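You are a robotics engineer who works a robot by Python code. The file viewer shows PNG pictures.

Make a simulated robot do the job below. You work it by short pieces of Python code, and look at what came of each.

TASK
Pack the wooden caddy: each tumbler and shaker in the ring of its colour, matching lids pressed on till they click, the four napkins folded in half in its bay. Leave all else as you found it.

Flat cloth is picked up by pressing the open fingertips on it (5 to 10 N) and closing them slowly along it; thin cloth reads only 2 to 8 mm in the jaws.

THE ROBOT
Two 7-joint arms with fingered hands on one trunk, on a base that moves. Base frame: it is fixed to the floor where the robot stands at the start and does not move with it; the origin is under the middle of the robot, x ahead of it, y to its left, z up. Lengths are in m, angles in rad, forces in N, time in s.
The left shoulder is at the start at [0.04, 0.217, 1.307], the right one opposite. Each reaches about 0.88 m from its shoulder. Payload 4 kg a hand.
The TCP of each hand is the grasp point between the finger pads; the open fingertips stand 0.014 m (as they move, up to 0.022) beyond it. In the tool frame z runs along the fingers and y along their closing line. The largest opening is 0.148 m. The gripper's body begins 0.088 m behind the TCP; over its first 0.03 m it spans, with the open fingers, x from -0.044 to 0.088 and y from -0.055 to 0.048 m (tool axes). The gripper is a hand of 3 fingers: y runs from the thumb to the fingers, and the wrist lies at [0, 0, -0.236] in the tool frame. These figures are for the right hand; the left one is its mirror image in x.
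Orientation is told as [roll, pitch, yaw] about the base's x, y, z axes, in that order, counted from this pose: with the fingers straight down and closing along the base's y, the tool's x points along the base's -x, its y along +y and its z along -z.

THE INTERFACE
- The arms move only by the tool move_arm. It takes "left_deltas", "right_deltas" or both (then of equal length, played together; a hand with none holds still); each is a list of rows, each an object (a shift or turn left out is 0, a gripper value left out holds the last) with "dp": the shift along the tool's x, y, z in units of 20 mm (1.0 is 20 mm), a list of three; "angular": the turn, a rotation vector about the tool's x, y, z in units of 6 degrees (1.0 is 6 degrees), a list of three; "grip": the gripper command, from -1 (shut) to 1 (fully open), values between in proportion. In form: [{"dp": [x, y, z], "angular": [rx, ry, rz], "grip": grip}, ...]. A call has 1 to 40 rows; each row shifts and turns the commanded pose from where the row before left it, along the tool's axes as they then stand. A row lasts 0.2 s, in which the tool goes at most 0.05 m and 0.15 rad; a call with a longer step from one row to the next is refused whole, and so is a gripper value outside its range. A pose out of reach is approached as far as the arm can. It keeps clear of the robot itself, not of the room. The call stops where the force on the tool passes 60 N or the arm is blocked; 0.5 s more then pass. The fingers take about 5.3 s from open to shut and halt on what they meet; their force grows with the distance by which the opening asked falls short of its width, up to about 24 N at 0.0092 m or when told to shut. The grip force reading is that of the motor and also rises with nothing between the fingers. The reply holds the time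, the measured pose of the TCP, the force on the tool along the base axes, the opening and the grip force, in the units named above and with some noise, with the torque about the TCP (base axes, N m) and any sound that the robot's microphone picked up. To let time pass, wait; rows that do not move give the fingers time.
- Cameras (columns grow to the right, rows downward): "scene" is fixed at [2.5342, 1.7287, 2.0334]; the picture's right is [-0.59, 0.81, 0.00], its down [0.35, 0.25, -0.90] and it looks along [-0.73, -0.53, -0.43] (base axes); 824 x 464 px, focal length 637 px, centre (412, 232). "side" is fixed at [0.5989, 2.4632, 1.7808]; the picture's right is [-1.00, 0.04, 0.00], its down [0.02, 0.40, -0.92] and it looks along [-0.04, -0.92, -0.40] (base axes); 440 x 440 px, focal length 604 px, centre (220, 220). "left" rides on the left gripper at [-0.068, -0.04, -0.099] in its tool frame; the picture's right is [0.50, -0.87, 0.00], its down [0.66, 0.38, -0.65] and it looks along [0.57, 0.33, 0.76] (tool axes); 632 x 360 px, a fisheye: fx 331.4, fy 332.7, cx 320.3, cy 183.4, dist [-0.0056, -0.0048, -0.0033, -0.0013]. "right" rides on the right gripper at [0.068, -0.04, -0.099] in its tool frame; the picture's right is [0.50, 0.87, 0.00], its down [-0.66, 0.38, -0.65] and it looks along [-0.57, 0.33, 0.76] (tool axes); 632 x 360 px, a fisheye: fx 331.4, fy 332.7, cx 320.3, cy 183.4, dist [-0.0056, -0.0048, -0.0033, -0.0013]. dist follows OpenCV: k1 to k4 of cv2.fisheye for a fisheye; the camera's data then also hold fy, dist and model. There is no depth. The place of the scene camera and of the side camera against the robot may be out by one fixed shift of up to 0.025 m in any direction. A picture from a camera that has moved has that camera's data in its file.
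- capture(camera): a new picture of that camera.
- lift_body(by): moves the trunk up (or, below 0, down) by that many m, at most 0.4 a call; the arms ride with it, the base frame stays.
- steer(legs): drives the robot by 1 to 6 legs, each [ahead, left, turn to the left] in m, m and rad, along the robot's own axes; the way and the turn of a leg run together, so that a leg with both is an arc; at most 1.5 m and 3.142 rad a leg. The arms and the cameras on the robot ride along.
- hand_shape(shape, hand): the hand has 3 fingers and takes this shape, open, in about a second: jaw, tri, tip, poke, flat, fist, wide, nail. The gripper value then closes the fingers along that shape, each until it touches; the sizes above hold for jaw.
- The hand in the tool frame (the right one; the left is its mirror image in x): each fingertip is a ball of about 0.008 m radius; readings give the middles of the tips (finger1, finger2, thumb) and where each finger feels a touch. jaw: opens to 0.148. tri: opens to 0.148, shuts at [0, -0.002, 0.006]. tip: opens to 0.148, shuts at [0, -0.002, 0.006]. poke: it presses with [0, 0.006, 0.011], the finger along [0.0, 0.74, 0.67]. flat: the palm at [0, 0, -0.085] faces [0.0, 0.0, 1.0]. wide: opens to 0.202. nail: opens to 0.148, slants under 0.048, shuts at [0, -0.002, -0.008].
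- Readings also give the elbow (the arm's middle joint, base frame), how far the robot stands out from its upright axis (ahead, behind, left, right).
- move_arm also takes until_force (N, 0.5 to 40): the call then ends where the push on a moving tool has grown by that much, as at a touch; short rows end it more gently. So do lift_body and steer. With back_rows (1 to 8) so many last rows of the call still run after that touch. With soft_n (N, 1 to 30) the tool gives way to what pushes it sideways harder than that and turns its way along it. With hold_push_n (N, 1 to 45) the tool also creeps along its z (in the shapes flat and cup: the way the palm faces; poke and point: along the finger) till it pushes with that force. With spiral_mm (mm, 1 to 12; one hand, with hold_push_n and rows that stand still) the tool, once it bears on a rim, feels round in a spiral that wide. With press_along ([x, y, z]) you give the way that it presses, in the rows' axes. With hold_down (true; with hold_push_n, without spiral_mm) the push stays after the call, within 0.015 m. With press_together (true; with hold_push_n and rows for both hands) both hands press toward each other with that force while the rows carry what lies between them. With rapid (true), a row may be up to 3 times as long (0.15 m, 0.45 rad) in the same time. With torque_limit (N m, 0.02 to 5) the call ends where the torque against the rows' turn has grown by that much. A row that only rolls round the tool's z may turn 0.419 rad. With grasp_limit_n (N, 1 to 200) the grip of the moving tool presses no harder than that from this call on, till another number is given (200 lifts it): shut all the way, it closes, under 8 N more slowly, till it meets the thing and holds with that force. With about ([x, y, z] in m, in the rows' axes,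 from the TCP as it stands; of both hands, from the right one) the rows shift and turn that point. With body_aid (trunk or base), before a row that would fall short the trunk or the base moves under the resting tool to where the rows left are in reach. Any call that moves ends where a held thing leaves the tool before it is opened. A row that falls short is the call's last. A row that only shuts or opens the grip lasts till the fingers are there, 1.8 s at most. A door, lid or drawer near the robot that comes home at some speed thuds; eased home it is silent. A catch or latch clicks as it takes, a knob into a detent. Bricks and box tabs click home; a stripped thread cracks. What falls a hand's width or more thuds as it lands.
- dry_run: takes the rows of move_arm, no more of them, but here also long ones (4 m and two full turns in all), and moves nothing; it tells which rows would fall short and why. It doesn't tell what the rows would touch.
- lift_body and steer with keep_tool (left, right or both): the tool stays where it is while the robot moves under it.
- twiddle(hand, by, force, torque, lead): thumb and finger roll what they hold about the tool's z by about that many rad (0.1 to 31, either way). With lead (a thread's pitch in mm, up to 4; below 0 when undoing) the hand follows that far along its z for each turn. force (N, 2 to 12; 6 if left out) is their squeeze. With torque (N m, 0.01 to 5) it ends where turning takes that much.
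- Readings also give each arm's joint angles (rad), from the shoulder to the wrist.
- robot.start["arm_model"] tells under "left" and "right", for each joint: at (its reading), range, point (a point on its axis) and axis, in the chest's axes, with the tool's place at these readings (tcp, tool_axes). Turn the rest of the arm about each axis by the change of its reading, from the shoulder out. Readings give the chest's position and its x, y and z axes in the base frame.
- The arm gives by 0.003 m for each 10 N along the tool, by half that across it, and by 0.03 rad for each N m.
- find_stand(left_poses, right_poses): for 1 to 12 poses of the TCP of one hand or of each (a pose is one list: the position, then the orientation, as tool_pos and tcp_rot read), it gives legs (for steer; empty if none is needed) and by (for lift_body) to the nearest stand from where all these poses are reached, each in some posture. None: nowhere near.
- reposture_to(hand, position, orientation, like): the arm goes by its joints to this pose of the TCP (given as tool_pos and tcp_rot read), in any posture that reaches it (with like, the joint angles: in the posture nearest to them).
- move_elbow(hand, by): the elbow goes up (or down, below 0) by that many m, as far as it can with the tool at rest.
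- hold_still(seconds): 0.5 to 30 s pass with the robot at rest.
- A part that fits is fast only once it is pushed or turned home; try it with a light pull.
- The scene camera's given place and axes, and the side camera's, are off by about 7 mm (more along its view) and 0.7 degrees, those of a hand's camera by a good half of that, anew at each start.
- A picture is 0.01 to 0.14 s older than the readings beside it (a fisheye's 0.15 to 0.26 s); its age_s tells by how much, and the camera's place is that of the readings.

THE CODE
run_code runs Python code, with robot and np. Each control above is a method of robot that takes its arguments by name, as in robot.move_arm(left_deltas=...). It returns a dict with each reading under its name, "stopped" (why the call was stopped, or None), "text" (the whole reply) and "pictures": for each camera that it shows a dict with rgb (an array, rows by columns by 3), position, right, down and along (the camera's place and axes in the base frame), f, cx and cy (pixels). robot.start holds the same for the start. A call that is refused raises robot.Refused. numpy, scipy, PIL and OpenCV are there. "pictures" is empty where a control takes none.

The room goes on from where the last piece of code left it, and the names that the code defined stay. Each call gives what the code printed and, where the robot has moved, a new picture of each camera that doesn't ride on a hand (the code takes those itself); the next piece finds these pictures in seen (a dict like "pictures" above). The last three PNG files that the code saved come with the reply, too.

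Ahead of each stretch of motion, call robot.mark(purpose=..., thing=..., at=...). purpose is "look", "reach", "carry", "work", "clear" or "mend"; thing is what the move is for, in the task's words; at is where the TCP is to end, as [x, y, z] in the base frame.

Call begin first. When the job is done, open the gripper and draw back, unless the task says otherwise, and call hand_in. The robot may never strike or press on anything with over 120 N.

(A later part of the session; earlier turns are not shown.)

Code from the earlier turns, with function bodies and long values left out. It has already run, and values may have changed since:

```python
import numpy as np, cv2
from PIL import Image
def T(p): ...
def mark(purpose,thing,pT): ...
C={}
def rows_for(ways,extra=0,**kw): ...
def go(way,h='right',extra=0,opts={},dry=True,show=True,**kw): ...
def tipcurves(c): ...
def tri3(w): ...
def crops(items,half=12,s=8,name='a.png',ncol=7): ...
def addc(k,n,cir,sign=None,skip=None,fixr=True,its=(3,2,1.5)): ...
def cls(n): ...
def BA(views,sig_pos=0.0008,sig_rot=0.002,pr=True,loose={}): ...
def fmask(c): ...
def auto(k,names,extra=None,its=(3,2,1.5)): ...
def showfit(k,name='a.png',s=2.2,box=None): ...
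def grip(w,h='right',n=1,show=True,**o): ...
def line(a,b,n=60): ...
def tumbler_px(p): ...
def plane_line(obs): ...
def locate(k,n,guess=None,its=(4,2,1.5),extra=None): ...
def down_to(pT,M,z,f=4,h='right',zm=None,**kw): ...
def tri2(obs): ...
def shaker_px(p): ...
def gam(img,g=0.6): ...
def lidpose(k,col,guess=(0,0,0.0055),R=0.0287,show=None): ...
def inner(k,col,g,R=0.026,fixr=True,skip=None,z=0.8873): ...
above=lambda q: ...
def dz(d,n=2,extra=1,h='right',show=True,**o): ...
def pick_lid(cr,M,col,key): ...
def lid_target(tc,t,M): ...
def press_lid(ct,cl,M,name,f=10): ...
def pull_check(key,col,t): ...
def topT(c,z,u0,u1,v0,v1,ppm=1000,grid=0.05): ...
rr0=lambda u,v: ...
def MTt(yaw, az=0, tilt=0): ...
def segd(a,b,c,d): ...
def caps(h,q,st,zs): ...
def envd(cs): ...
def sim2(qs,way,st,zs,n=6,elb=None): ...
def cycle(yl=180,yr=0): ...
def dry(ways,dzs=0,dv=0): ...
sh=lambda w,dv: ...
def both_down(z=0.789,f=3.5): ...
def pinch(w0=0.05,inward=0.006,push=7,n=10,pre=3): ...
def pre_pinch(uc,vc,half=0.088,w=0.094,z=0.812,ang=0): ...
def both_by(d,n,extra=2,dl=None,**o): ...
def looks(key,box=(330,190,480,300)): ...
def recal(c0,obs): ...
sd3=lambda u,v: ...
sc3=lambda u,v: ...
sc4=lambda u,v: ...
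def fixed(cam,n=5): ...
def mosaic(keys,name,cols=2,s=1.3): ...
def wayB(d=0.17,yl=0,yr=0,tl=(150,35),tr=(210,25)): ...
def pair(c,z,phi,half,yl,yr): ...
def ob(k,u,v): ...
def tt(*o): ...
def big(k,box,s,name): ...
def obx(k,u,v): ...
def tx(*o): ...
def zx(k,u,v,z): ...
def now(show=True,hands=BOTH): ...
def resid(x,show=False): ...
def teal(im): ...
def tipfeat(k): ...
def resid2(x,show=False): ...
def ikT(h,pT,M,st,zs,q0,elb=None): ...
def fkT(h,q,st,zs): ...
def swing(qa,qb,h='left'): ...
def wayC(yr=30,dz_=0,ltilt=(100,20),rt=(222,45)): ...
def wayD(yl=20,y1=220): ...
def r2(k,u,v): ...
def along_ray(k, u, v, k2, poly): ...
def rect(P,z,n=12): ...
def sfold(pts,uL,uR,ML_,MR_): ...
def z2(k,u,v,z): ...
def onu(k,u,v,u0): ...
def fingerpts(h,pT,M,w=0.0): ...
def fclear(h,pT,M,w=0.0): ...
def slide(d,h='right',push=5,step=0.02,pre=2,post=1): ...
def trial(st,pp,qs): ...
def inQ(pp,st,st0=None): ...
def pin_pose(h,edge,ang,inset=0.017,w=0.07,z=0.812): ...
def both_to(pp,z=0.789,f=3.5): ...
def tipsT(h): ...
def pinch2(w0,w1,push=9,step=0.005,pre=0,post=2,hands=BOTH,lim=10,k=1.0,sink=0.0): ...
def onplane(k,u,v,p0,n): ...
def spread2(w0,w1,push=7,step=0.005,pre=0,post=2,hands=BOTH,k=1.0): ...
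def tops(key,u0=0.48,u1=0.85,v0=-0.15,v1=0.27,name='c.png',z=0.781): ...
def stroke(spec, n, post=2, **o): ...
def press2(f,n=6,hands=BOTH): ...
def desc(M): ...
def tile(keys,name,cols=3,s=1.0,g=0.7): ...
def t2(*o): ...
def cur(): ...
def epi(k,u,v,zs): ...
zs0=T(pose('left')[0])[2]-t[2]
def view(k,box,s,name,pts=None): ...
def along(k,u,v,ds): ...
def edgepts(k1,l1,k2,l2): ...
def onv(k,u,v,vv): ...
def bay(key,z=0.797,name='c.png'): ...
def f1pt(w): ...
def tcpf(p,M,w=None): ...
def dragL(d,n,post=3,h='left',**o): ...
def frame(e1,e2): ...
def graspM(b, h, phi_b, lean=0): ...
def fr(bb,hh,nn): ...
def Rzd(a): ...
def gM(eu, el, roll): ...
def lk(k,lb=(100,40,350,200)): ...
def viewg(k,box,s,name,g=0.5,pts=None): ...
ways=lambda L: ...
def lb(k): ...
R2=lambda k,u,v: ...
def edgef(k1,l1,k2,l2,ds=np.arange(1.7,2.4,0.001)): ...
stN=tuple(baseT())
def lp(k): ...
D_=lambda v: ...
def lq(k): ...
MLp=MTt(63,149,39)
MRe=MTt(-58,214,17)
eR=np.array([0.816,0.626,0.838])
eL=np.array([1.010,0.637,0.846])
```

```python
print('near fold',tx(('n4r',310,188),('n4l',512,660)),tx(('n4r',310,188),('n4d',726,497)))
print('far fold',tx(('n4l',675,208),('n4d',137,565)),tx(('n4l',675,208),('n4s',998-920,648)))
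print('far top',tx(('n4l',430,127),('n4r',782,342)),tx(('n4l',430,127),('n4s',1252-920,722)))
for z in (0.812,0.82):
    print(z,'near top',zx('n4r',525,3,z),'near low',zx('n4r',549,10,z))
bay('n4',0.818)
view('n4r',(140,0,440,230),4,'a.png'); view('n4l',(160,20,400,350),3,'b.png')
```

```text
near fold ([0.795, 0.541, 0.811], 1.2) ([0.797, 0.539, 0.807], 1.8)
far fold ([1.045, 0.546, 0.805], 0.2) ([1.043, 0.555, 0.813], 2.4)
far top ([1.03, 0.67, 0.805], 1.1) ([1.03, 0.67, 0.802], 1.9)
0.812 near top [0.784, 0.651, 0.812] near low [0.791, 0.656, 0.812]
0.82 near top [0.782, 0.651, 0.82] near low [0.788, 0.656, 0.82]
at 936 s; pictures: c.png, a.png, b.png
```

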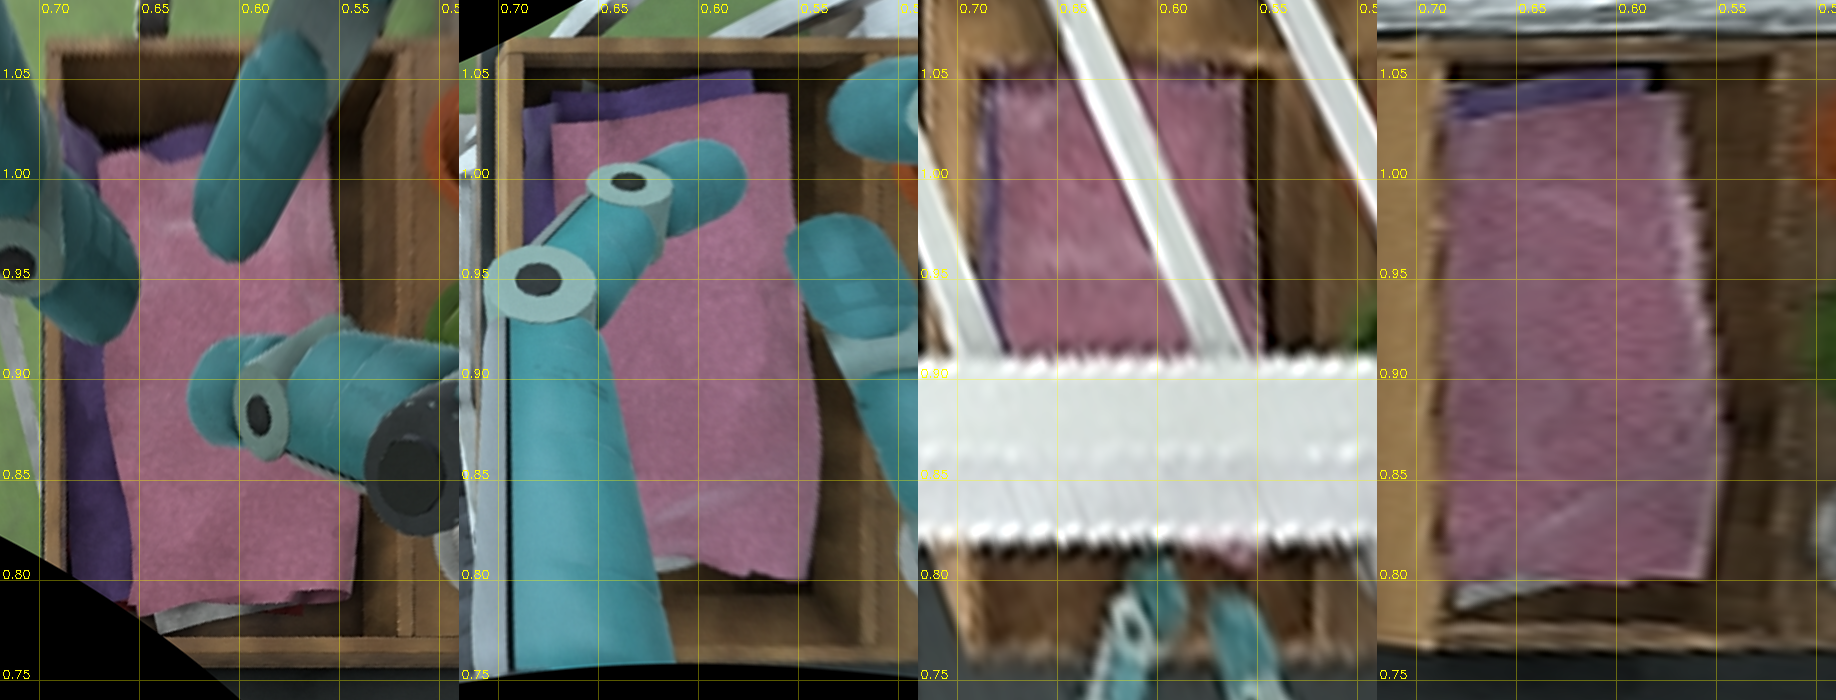

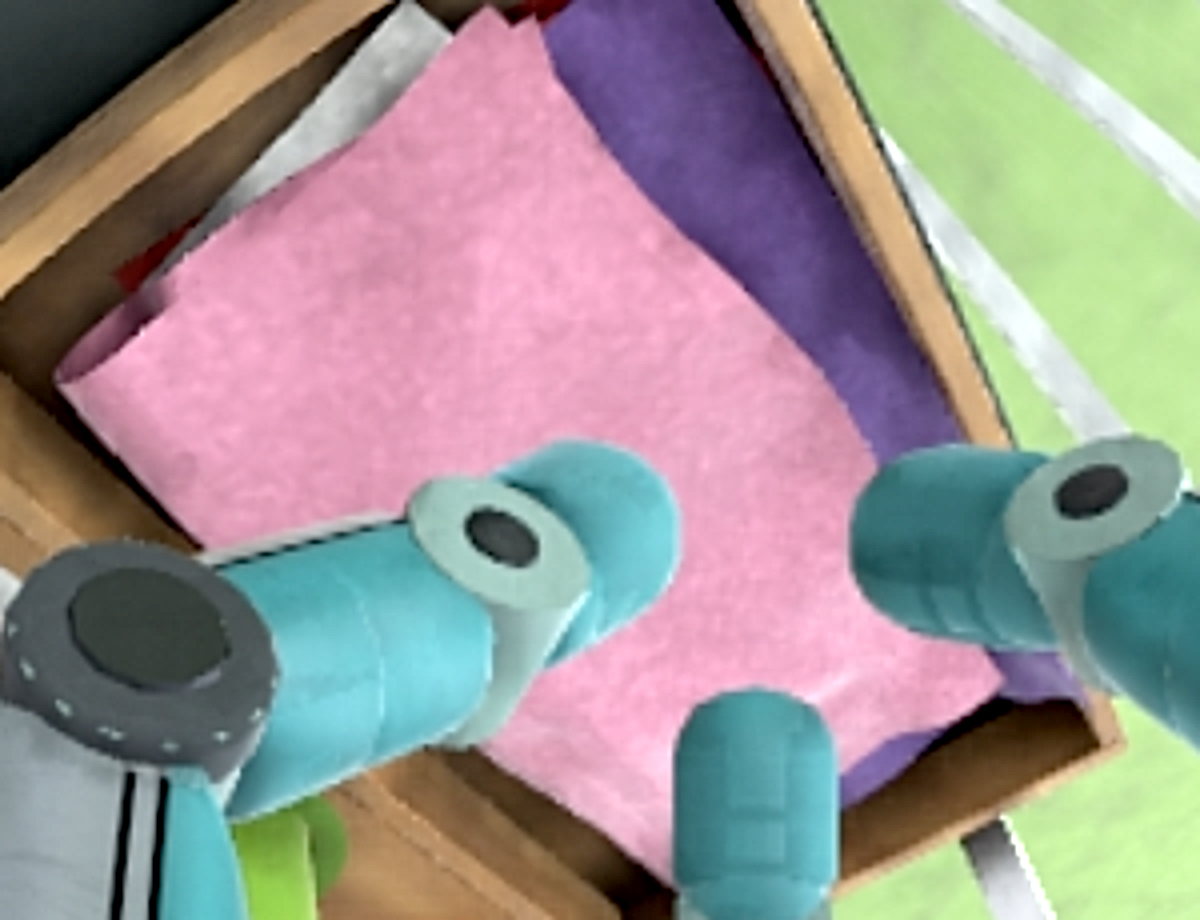

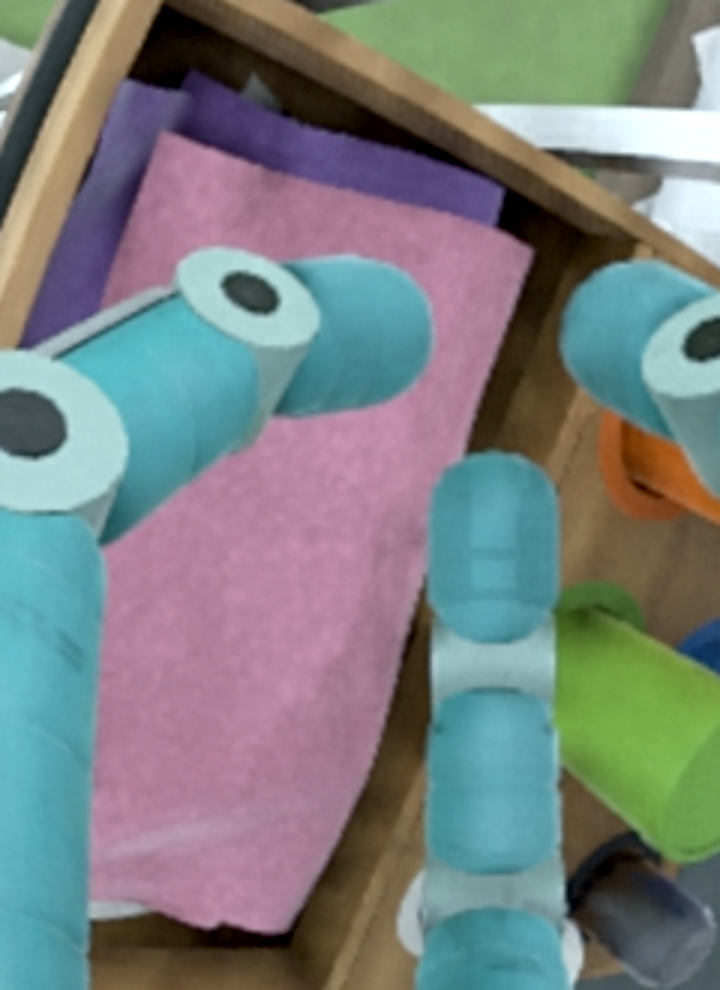

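```python
RW={'left':[((0.975,0.70,1.04),MTt(63,149,38),0.05),((0.92,0.76,1.09),MTt(60,155,36),0.095),((0.82,0.82,1.11),MTt(55,165,35),0.148)],
    'right':[((0.79,0.61,1.02),MTt(-54,212,19),0.05),((0.76,0.53,1.07),MTt(-45,208,24),0.095),((0.72,0.42,1.10),MTt(-35,200,30),0.148)]}
q=sim2(cur(),[(str(i),{h:RW[h][i][:2] for h in RW}) for i in range(3)],stN,zs0)
a=rows_for(RW,2,vmax=0.08); print(len(a['left_deltas']))
print(robot.dry_run(**a)['text'])
```

```text
0 arms 0.046 wr-hand
    left  [ 1.01  0.38 -0.61  1.48  1.36 -1.78 -2.43] err 0.000 mg 0.57(j7) elb [0.64 0.9  1.09] 0.055 fing-rail
    right [ 1.13  0.13 -1.04  1.8   1.82 -2.36  1.58] err 0.000 mg 0.50(j6) elb [0.66 0.33 1.12] 0.142 fing-cup
1 arms 0.11 fing-fing
    left  [ 1.05  0.58 -0.63  1.75  1.6  -2.   -2.25] err 0.000 mg 0.76(j7) elb [0.62 0.97 1.12] 0.11 fing-rail
    right [ 1.22  0.37 -1.02  2.12  2.   -2.4   1.58] err 0.000 mg 0.39(j4) elb [0.66 0.24 1.15] 0.168 fing-cup
2 arms 0.207 fing-fing
    left  [ 1.04  0.87 -0.66  2.16  1.81 -2.13 -2.05] err 0.000 mg 0.36(j4) elb [0.56 1.05 1.15] 0.188 fing-rail
    right [ 1.2   0.69 -0.88  2.44  2.11 -2.41  1.41] err 0.000 mg 0.07(j4) elb [0.6  0.14 1.17] 0.197 fing-cup
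23
every row is in reach
left fingertips at the last pose, as now bent (base frame): [[0.698, 0.947, 1.104], [0.686, 0.918, 1.098], [0.711, 0.92, 1.116]]
right fingertips at the last pose, as now bent (base frame): [[0.645, 0.535, 1.093], [0.671, 0.519, 1.102], [0.648, 0.504, 1.086]]
at 936 s; pictures: scene, side
```

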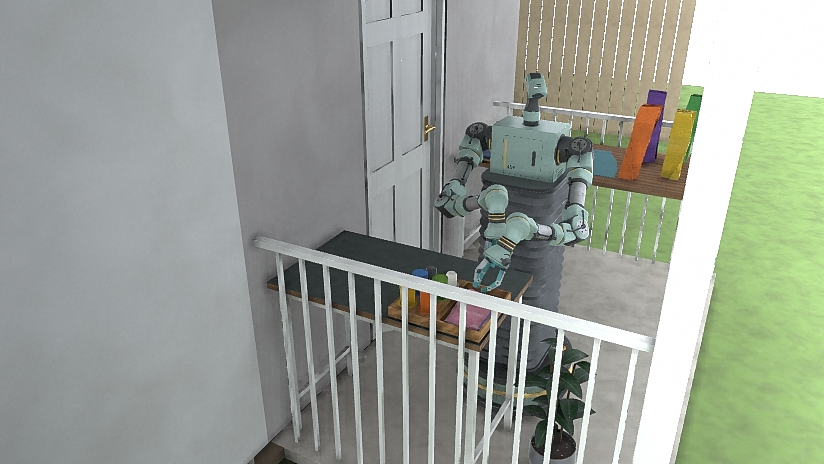

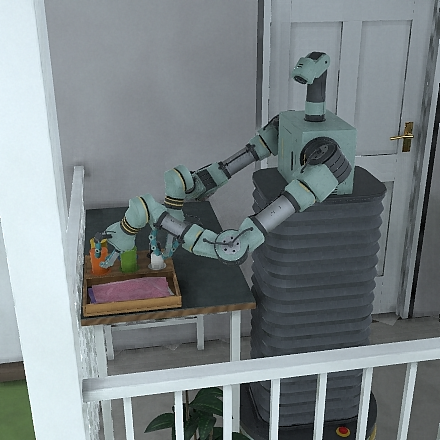

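```python
RW={'left':[((0.975,0.70,1.04),MTt(63,149,38),0.05),((0.93,0.75,1.09),MTt(60,155,36),0.10),((0.86,0.79,1.12),MTt(57,160,35),0.148)],
    'right':[((0.79,0.61,1.02),MTt(-54,212,19),0.05),((0.77,0.54,1.07),MTt(-46,208,23),0.10),((0.75,0.46,1.11),MTt(-38,204,26),0.148)]}
mark('clear','caddy',(0.86,0.79,1.12))
go(RW,vmax=0.07,extra=2)
looks('z0',(400,200,600,347))
view('z0r',(0,0,632,360),2,'a.png'); view('z0l',(0,0,632,360),2,'b.png')
a1=view('z0d',(70,220,200,335),7,None); b1=view('z0s',(380,245,525,360),7,None)
Image.fromarray(np.hstack([a1,b1])).save('c.png')
```

```text
rows 23
t 940.7 stopped: None | base [0.2059, 0.6116, 0.125] chest z 1.2578
  left T [0.8601 0.7897 1.1207] rpy [-34.2  -7.4  59.1] F [2.1, 0.1, 1.3] M [0.03, 0.37, -0.05] w 0.148 gf 0.1 q [1.107, 0.744, -0.682, 2.005, 1.794, -2.128, -2.058] elb [0.6  1.02 1.15]
  right T [0.7492 0.4595 1.1086] rpy [ 23.4 -11.6 -40.7] F [-1.0, 0.4, 0.1] M [0.0, -0.12, -0.04] w 0.148 gf 0.1 q [1.265, 0.572, -0.927, 2.262, 2.149, -2.414, 1.445] elb [0.63 0.18 1.18]
  extra {'left_mean force': [2.09, 0.01, 1.11], 'right_mean force': [-0.82, 0.25, 0.28], "left joints allow a turn about the tool's z of": [1.222, -5.061], "right joints allow a turn about the tool's z of": [1.745, -4.712], 'stops so far': '1, the hardest at 64 N'}
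at 941 s; pictures: scene, side, a.png, b.png, c.png
```

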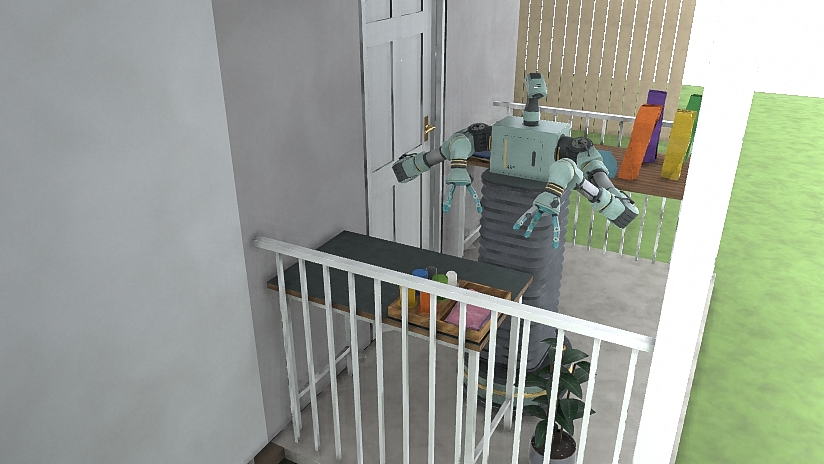

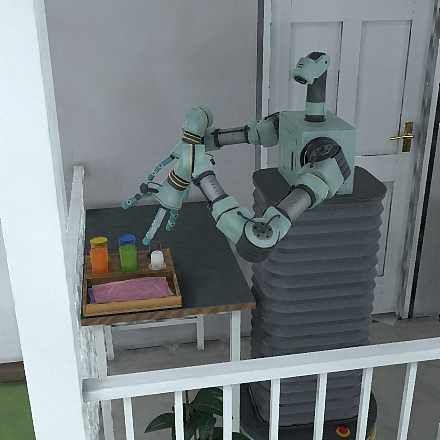

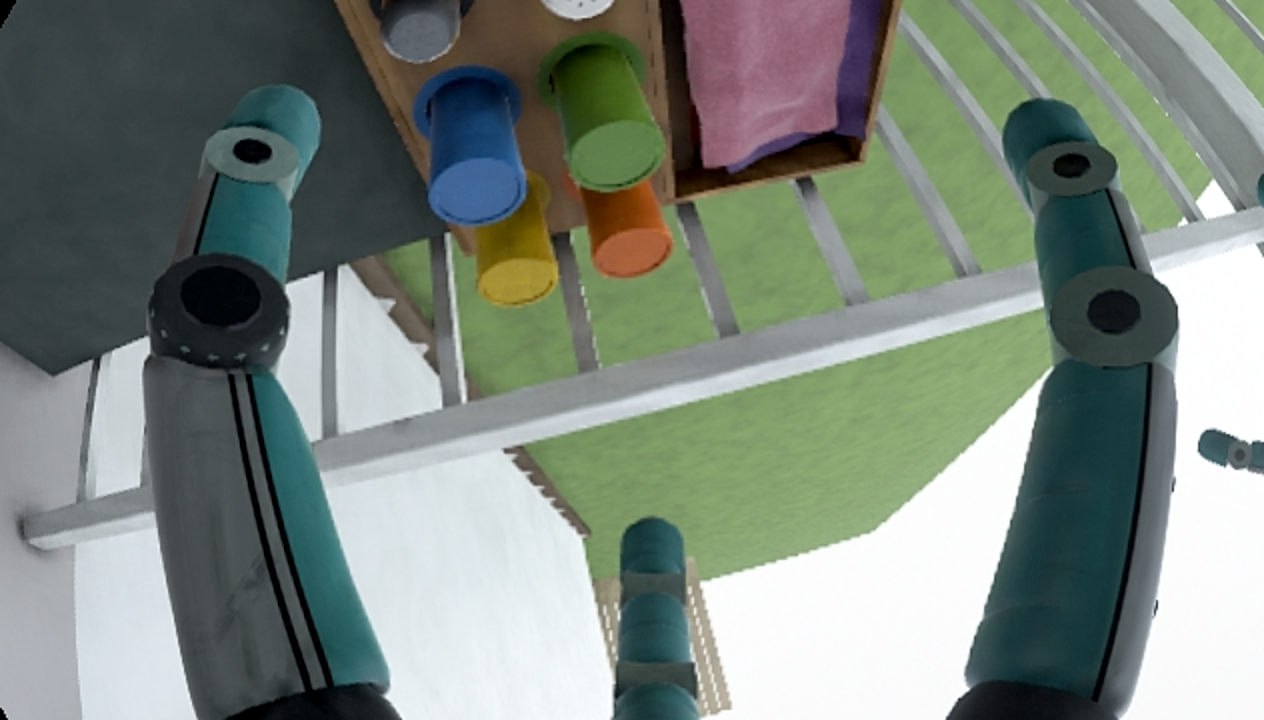

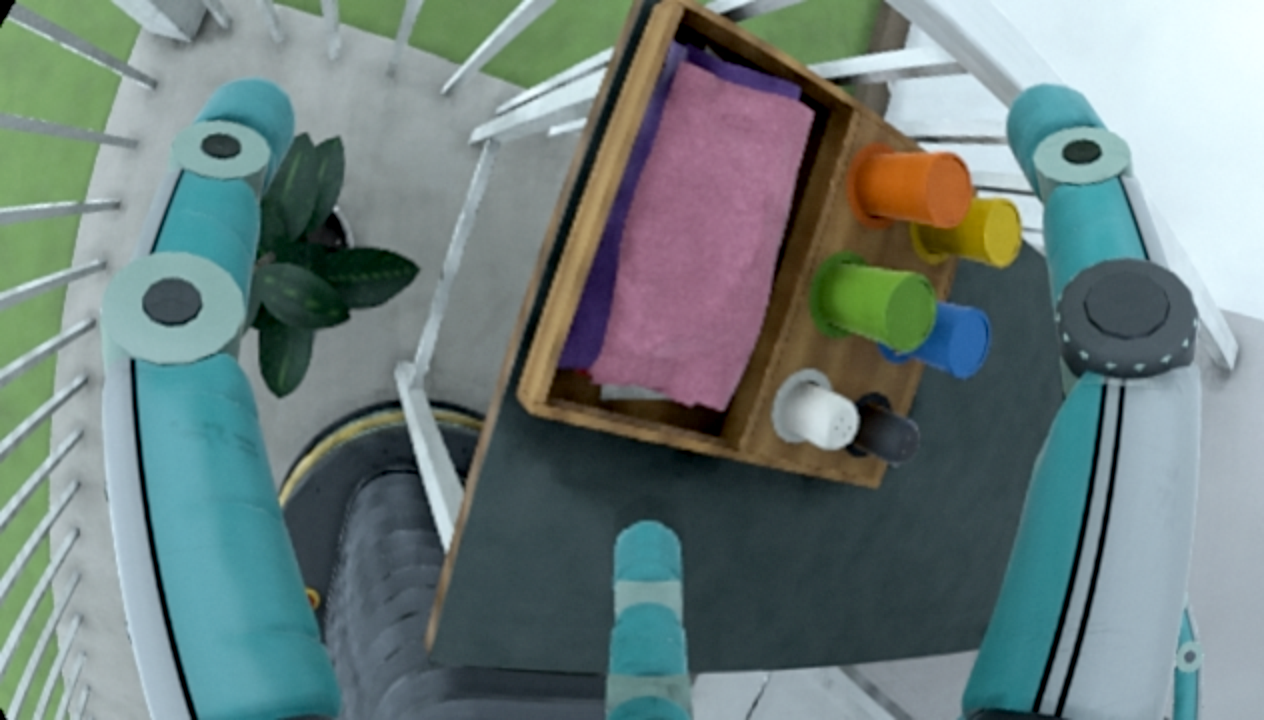

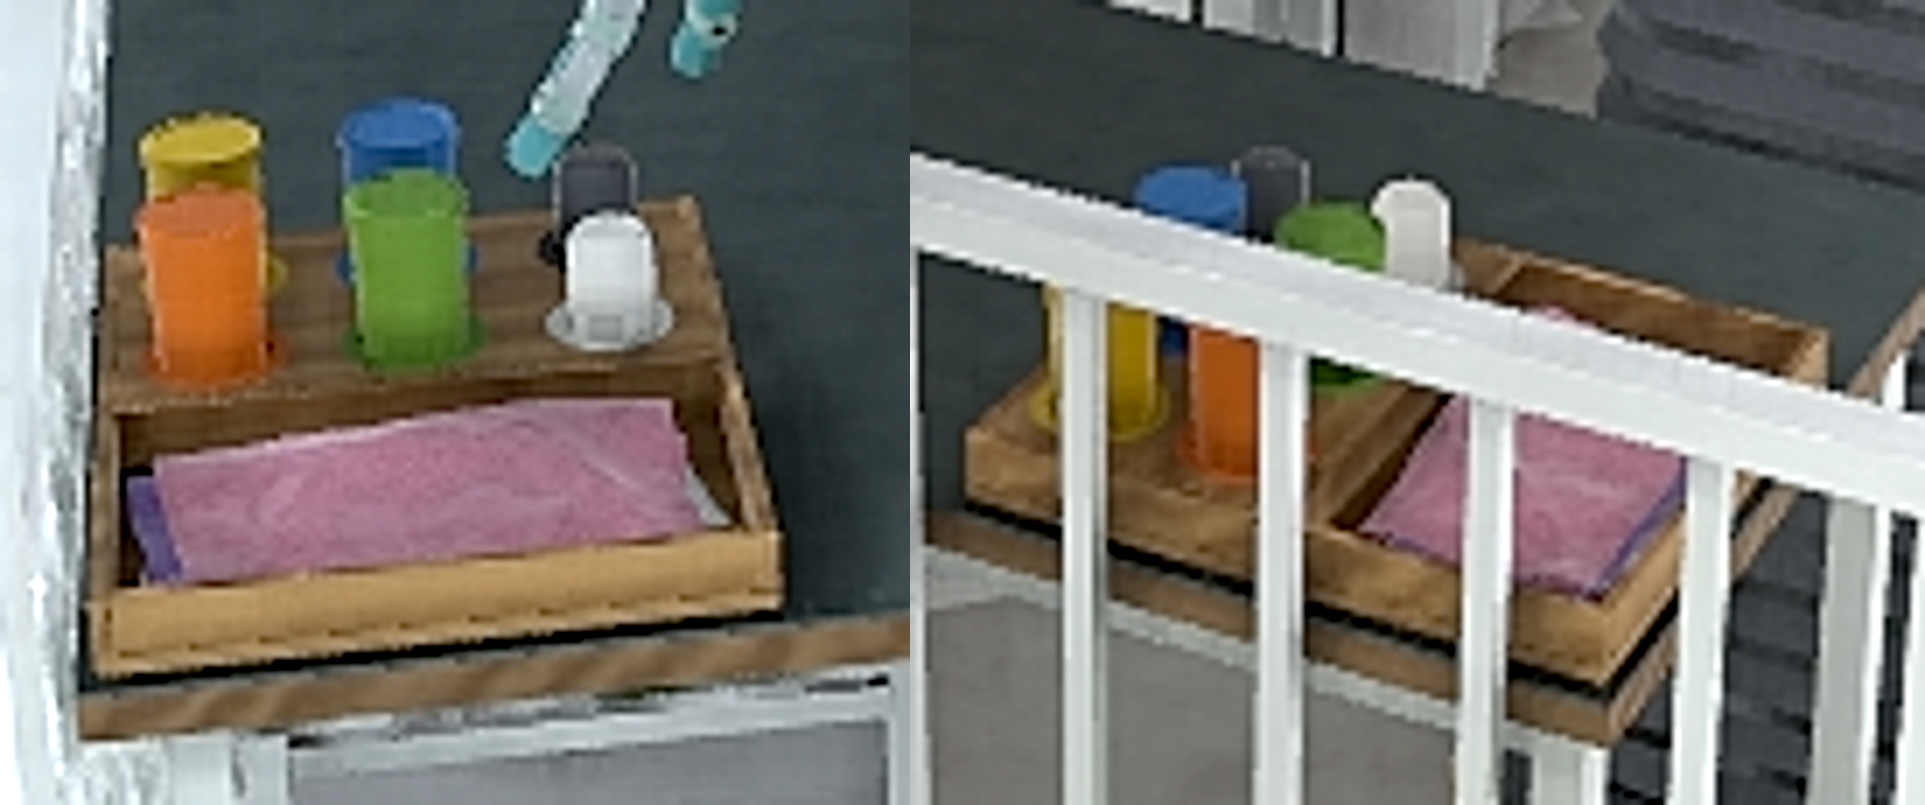

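```python
s0=robot.start['pictures']
def two(cam,key,s):
    a=Image.fromarray(s0[cam]['rgb']); b=Image.fromarray(C[key]['rgb'])
    a=a.resize((int(a.width*s),int(a.height*s)),Image.BICUBIC); b=b.resize(a.size,Image.BICUBIC)
    return np.array(a),np.array(b)
a,b=two('scene','z0s',1.5); Image.fromarray(np.vstack([a,b])).save('a.png')
a,b=two('side','z0d',2); Image.fromarray(np.hstack([a,b])).save('b.png')
view('z0r',(180,0,360,165),6,'c.png')
```

```text
at 941 s; pictures: a.png, b.png, c.png
```

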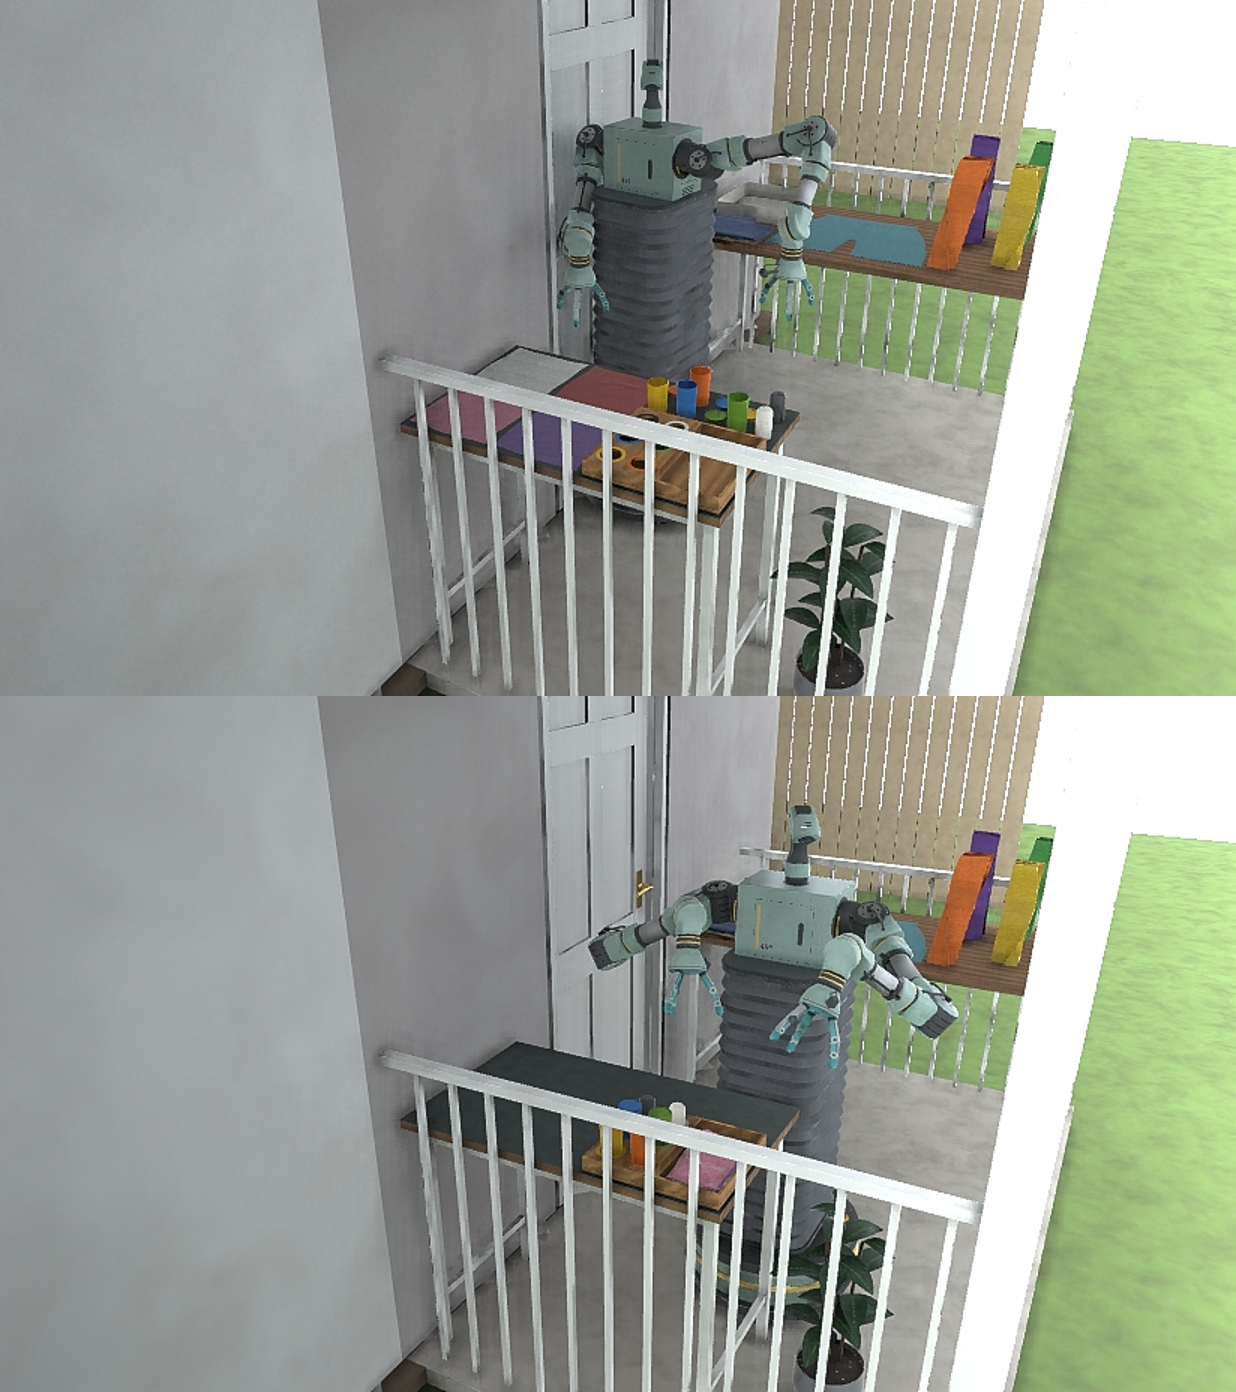

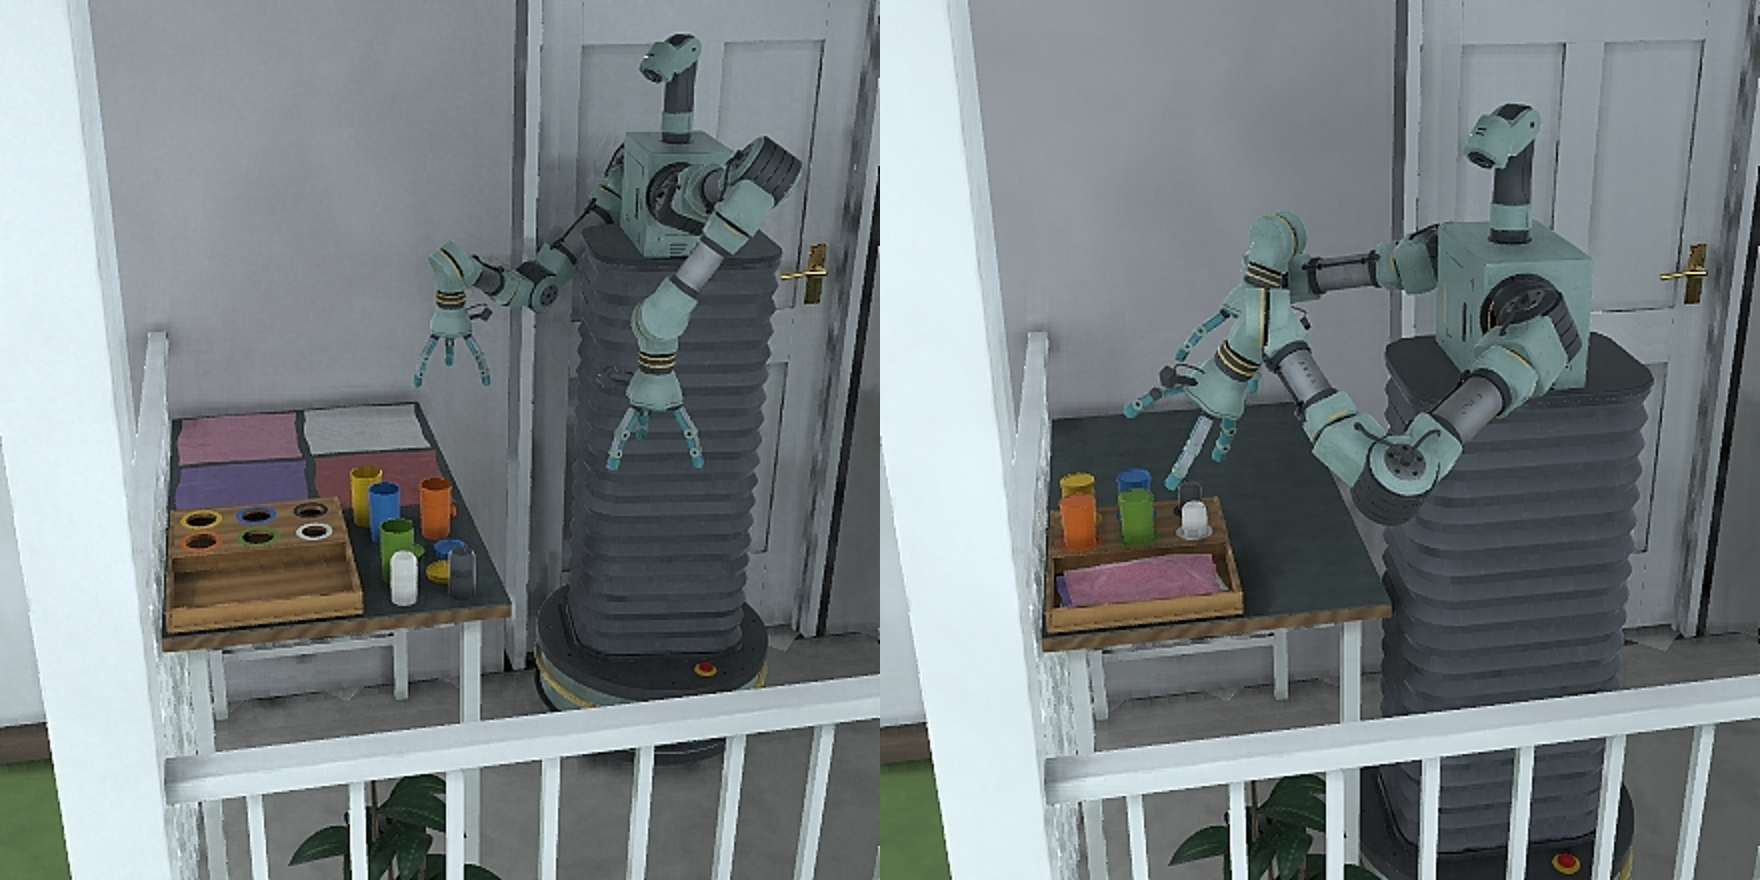

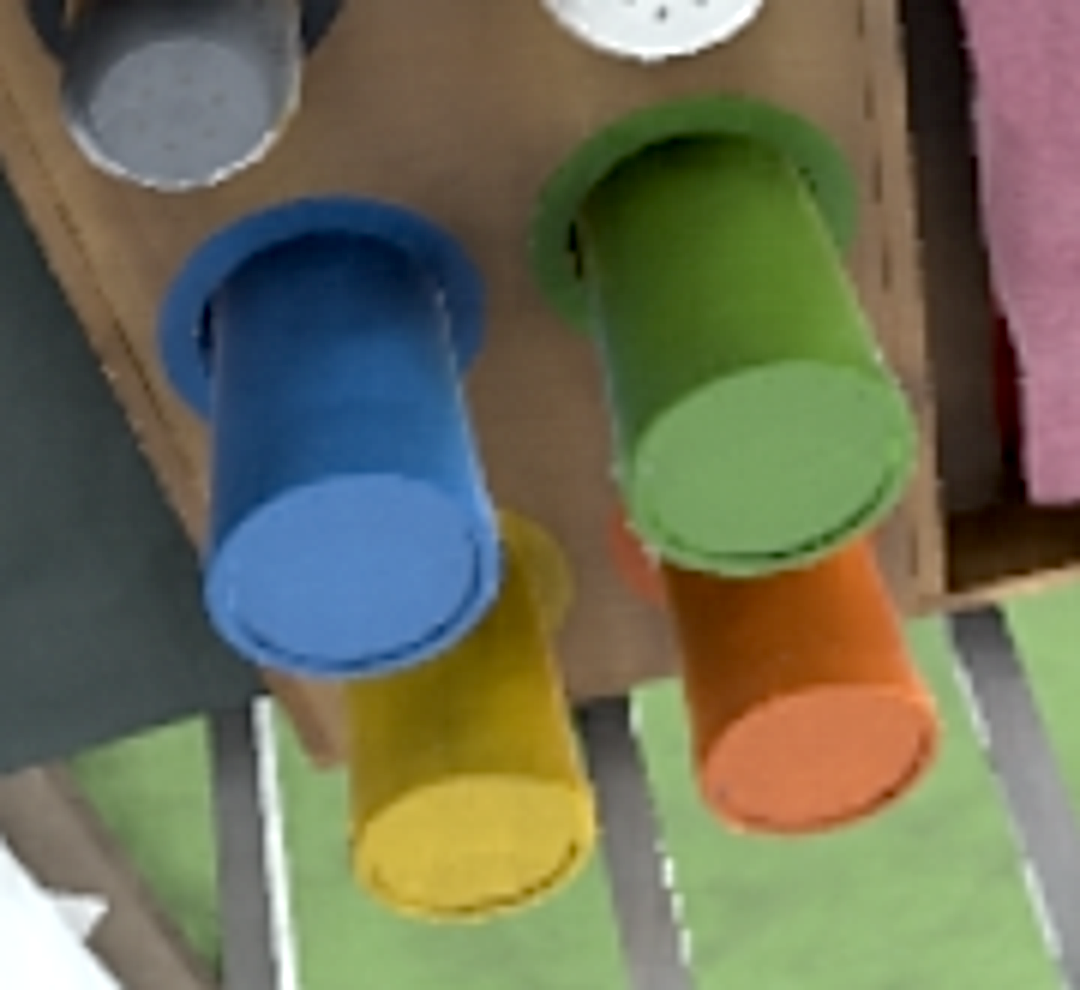

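Request:
hand_in()

```text
Handed in.
```

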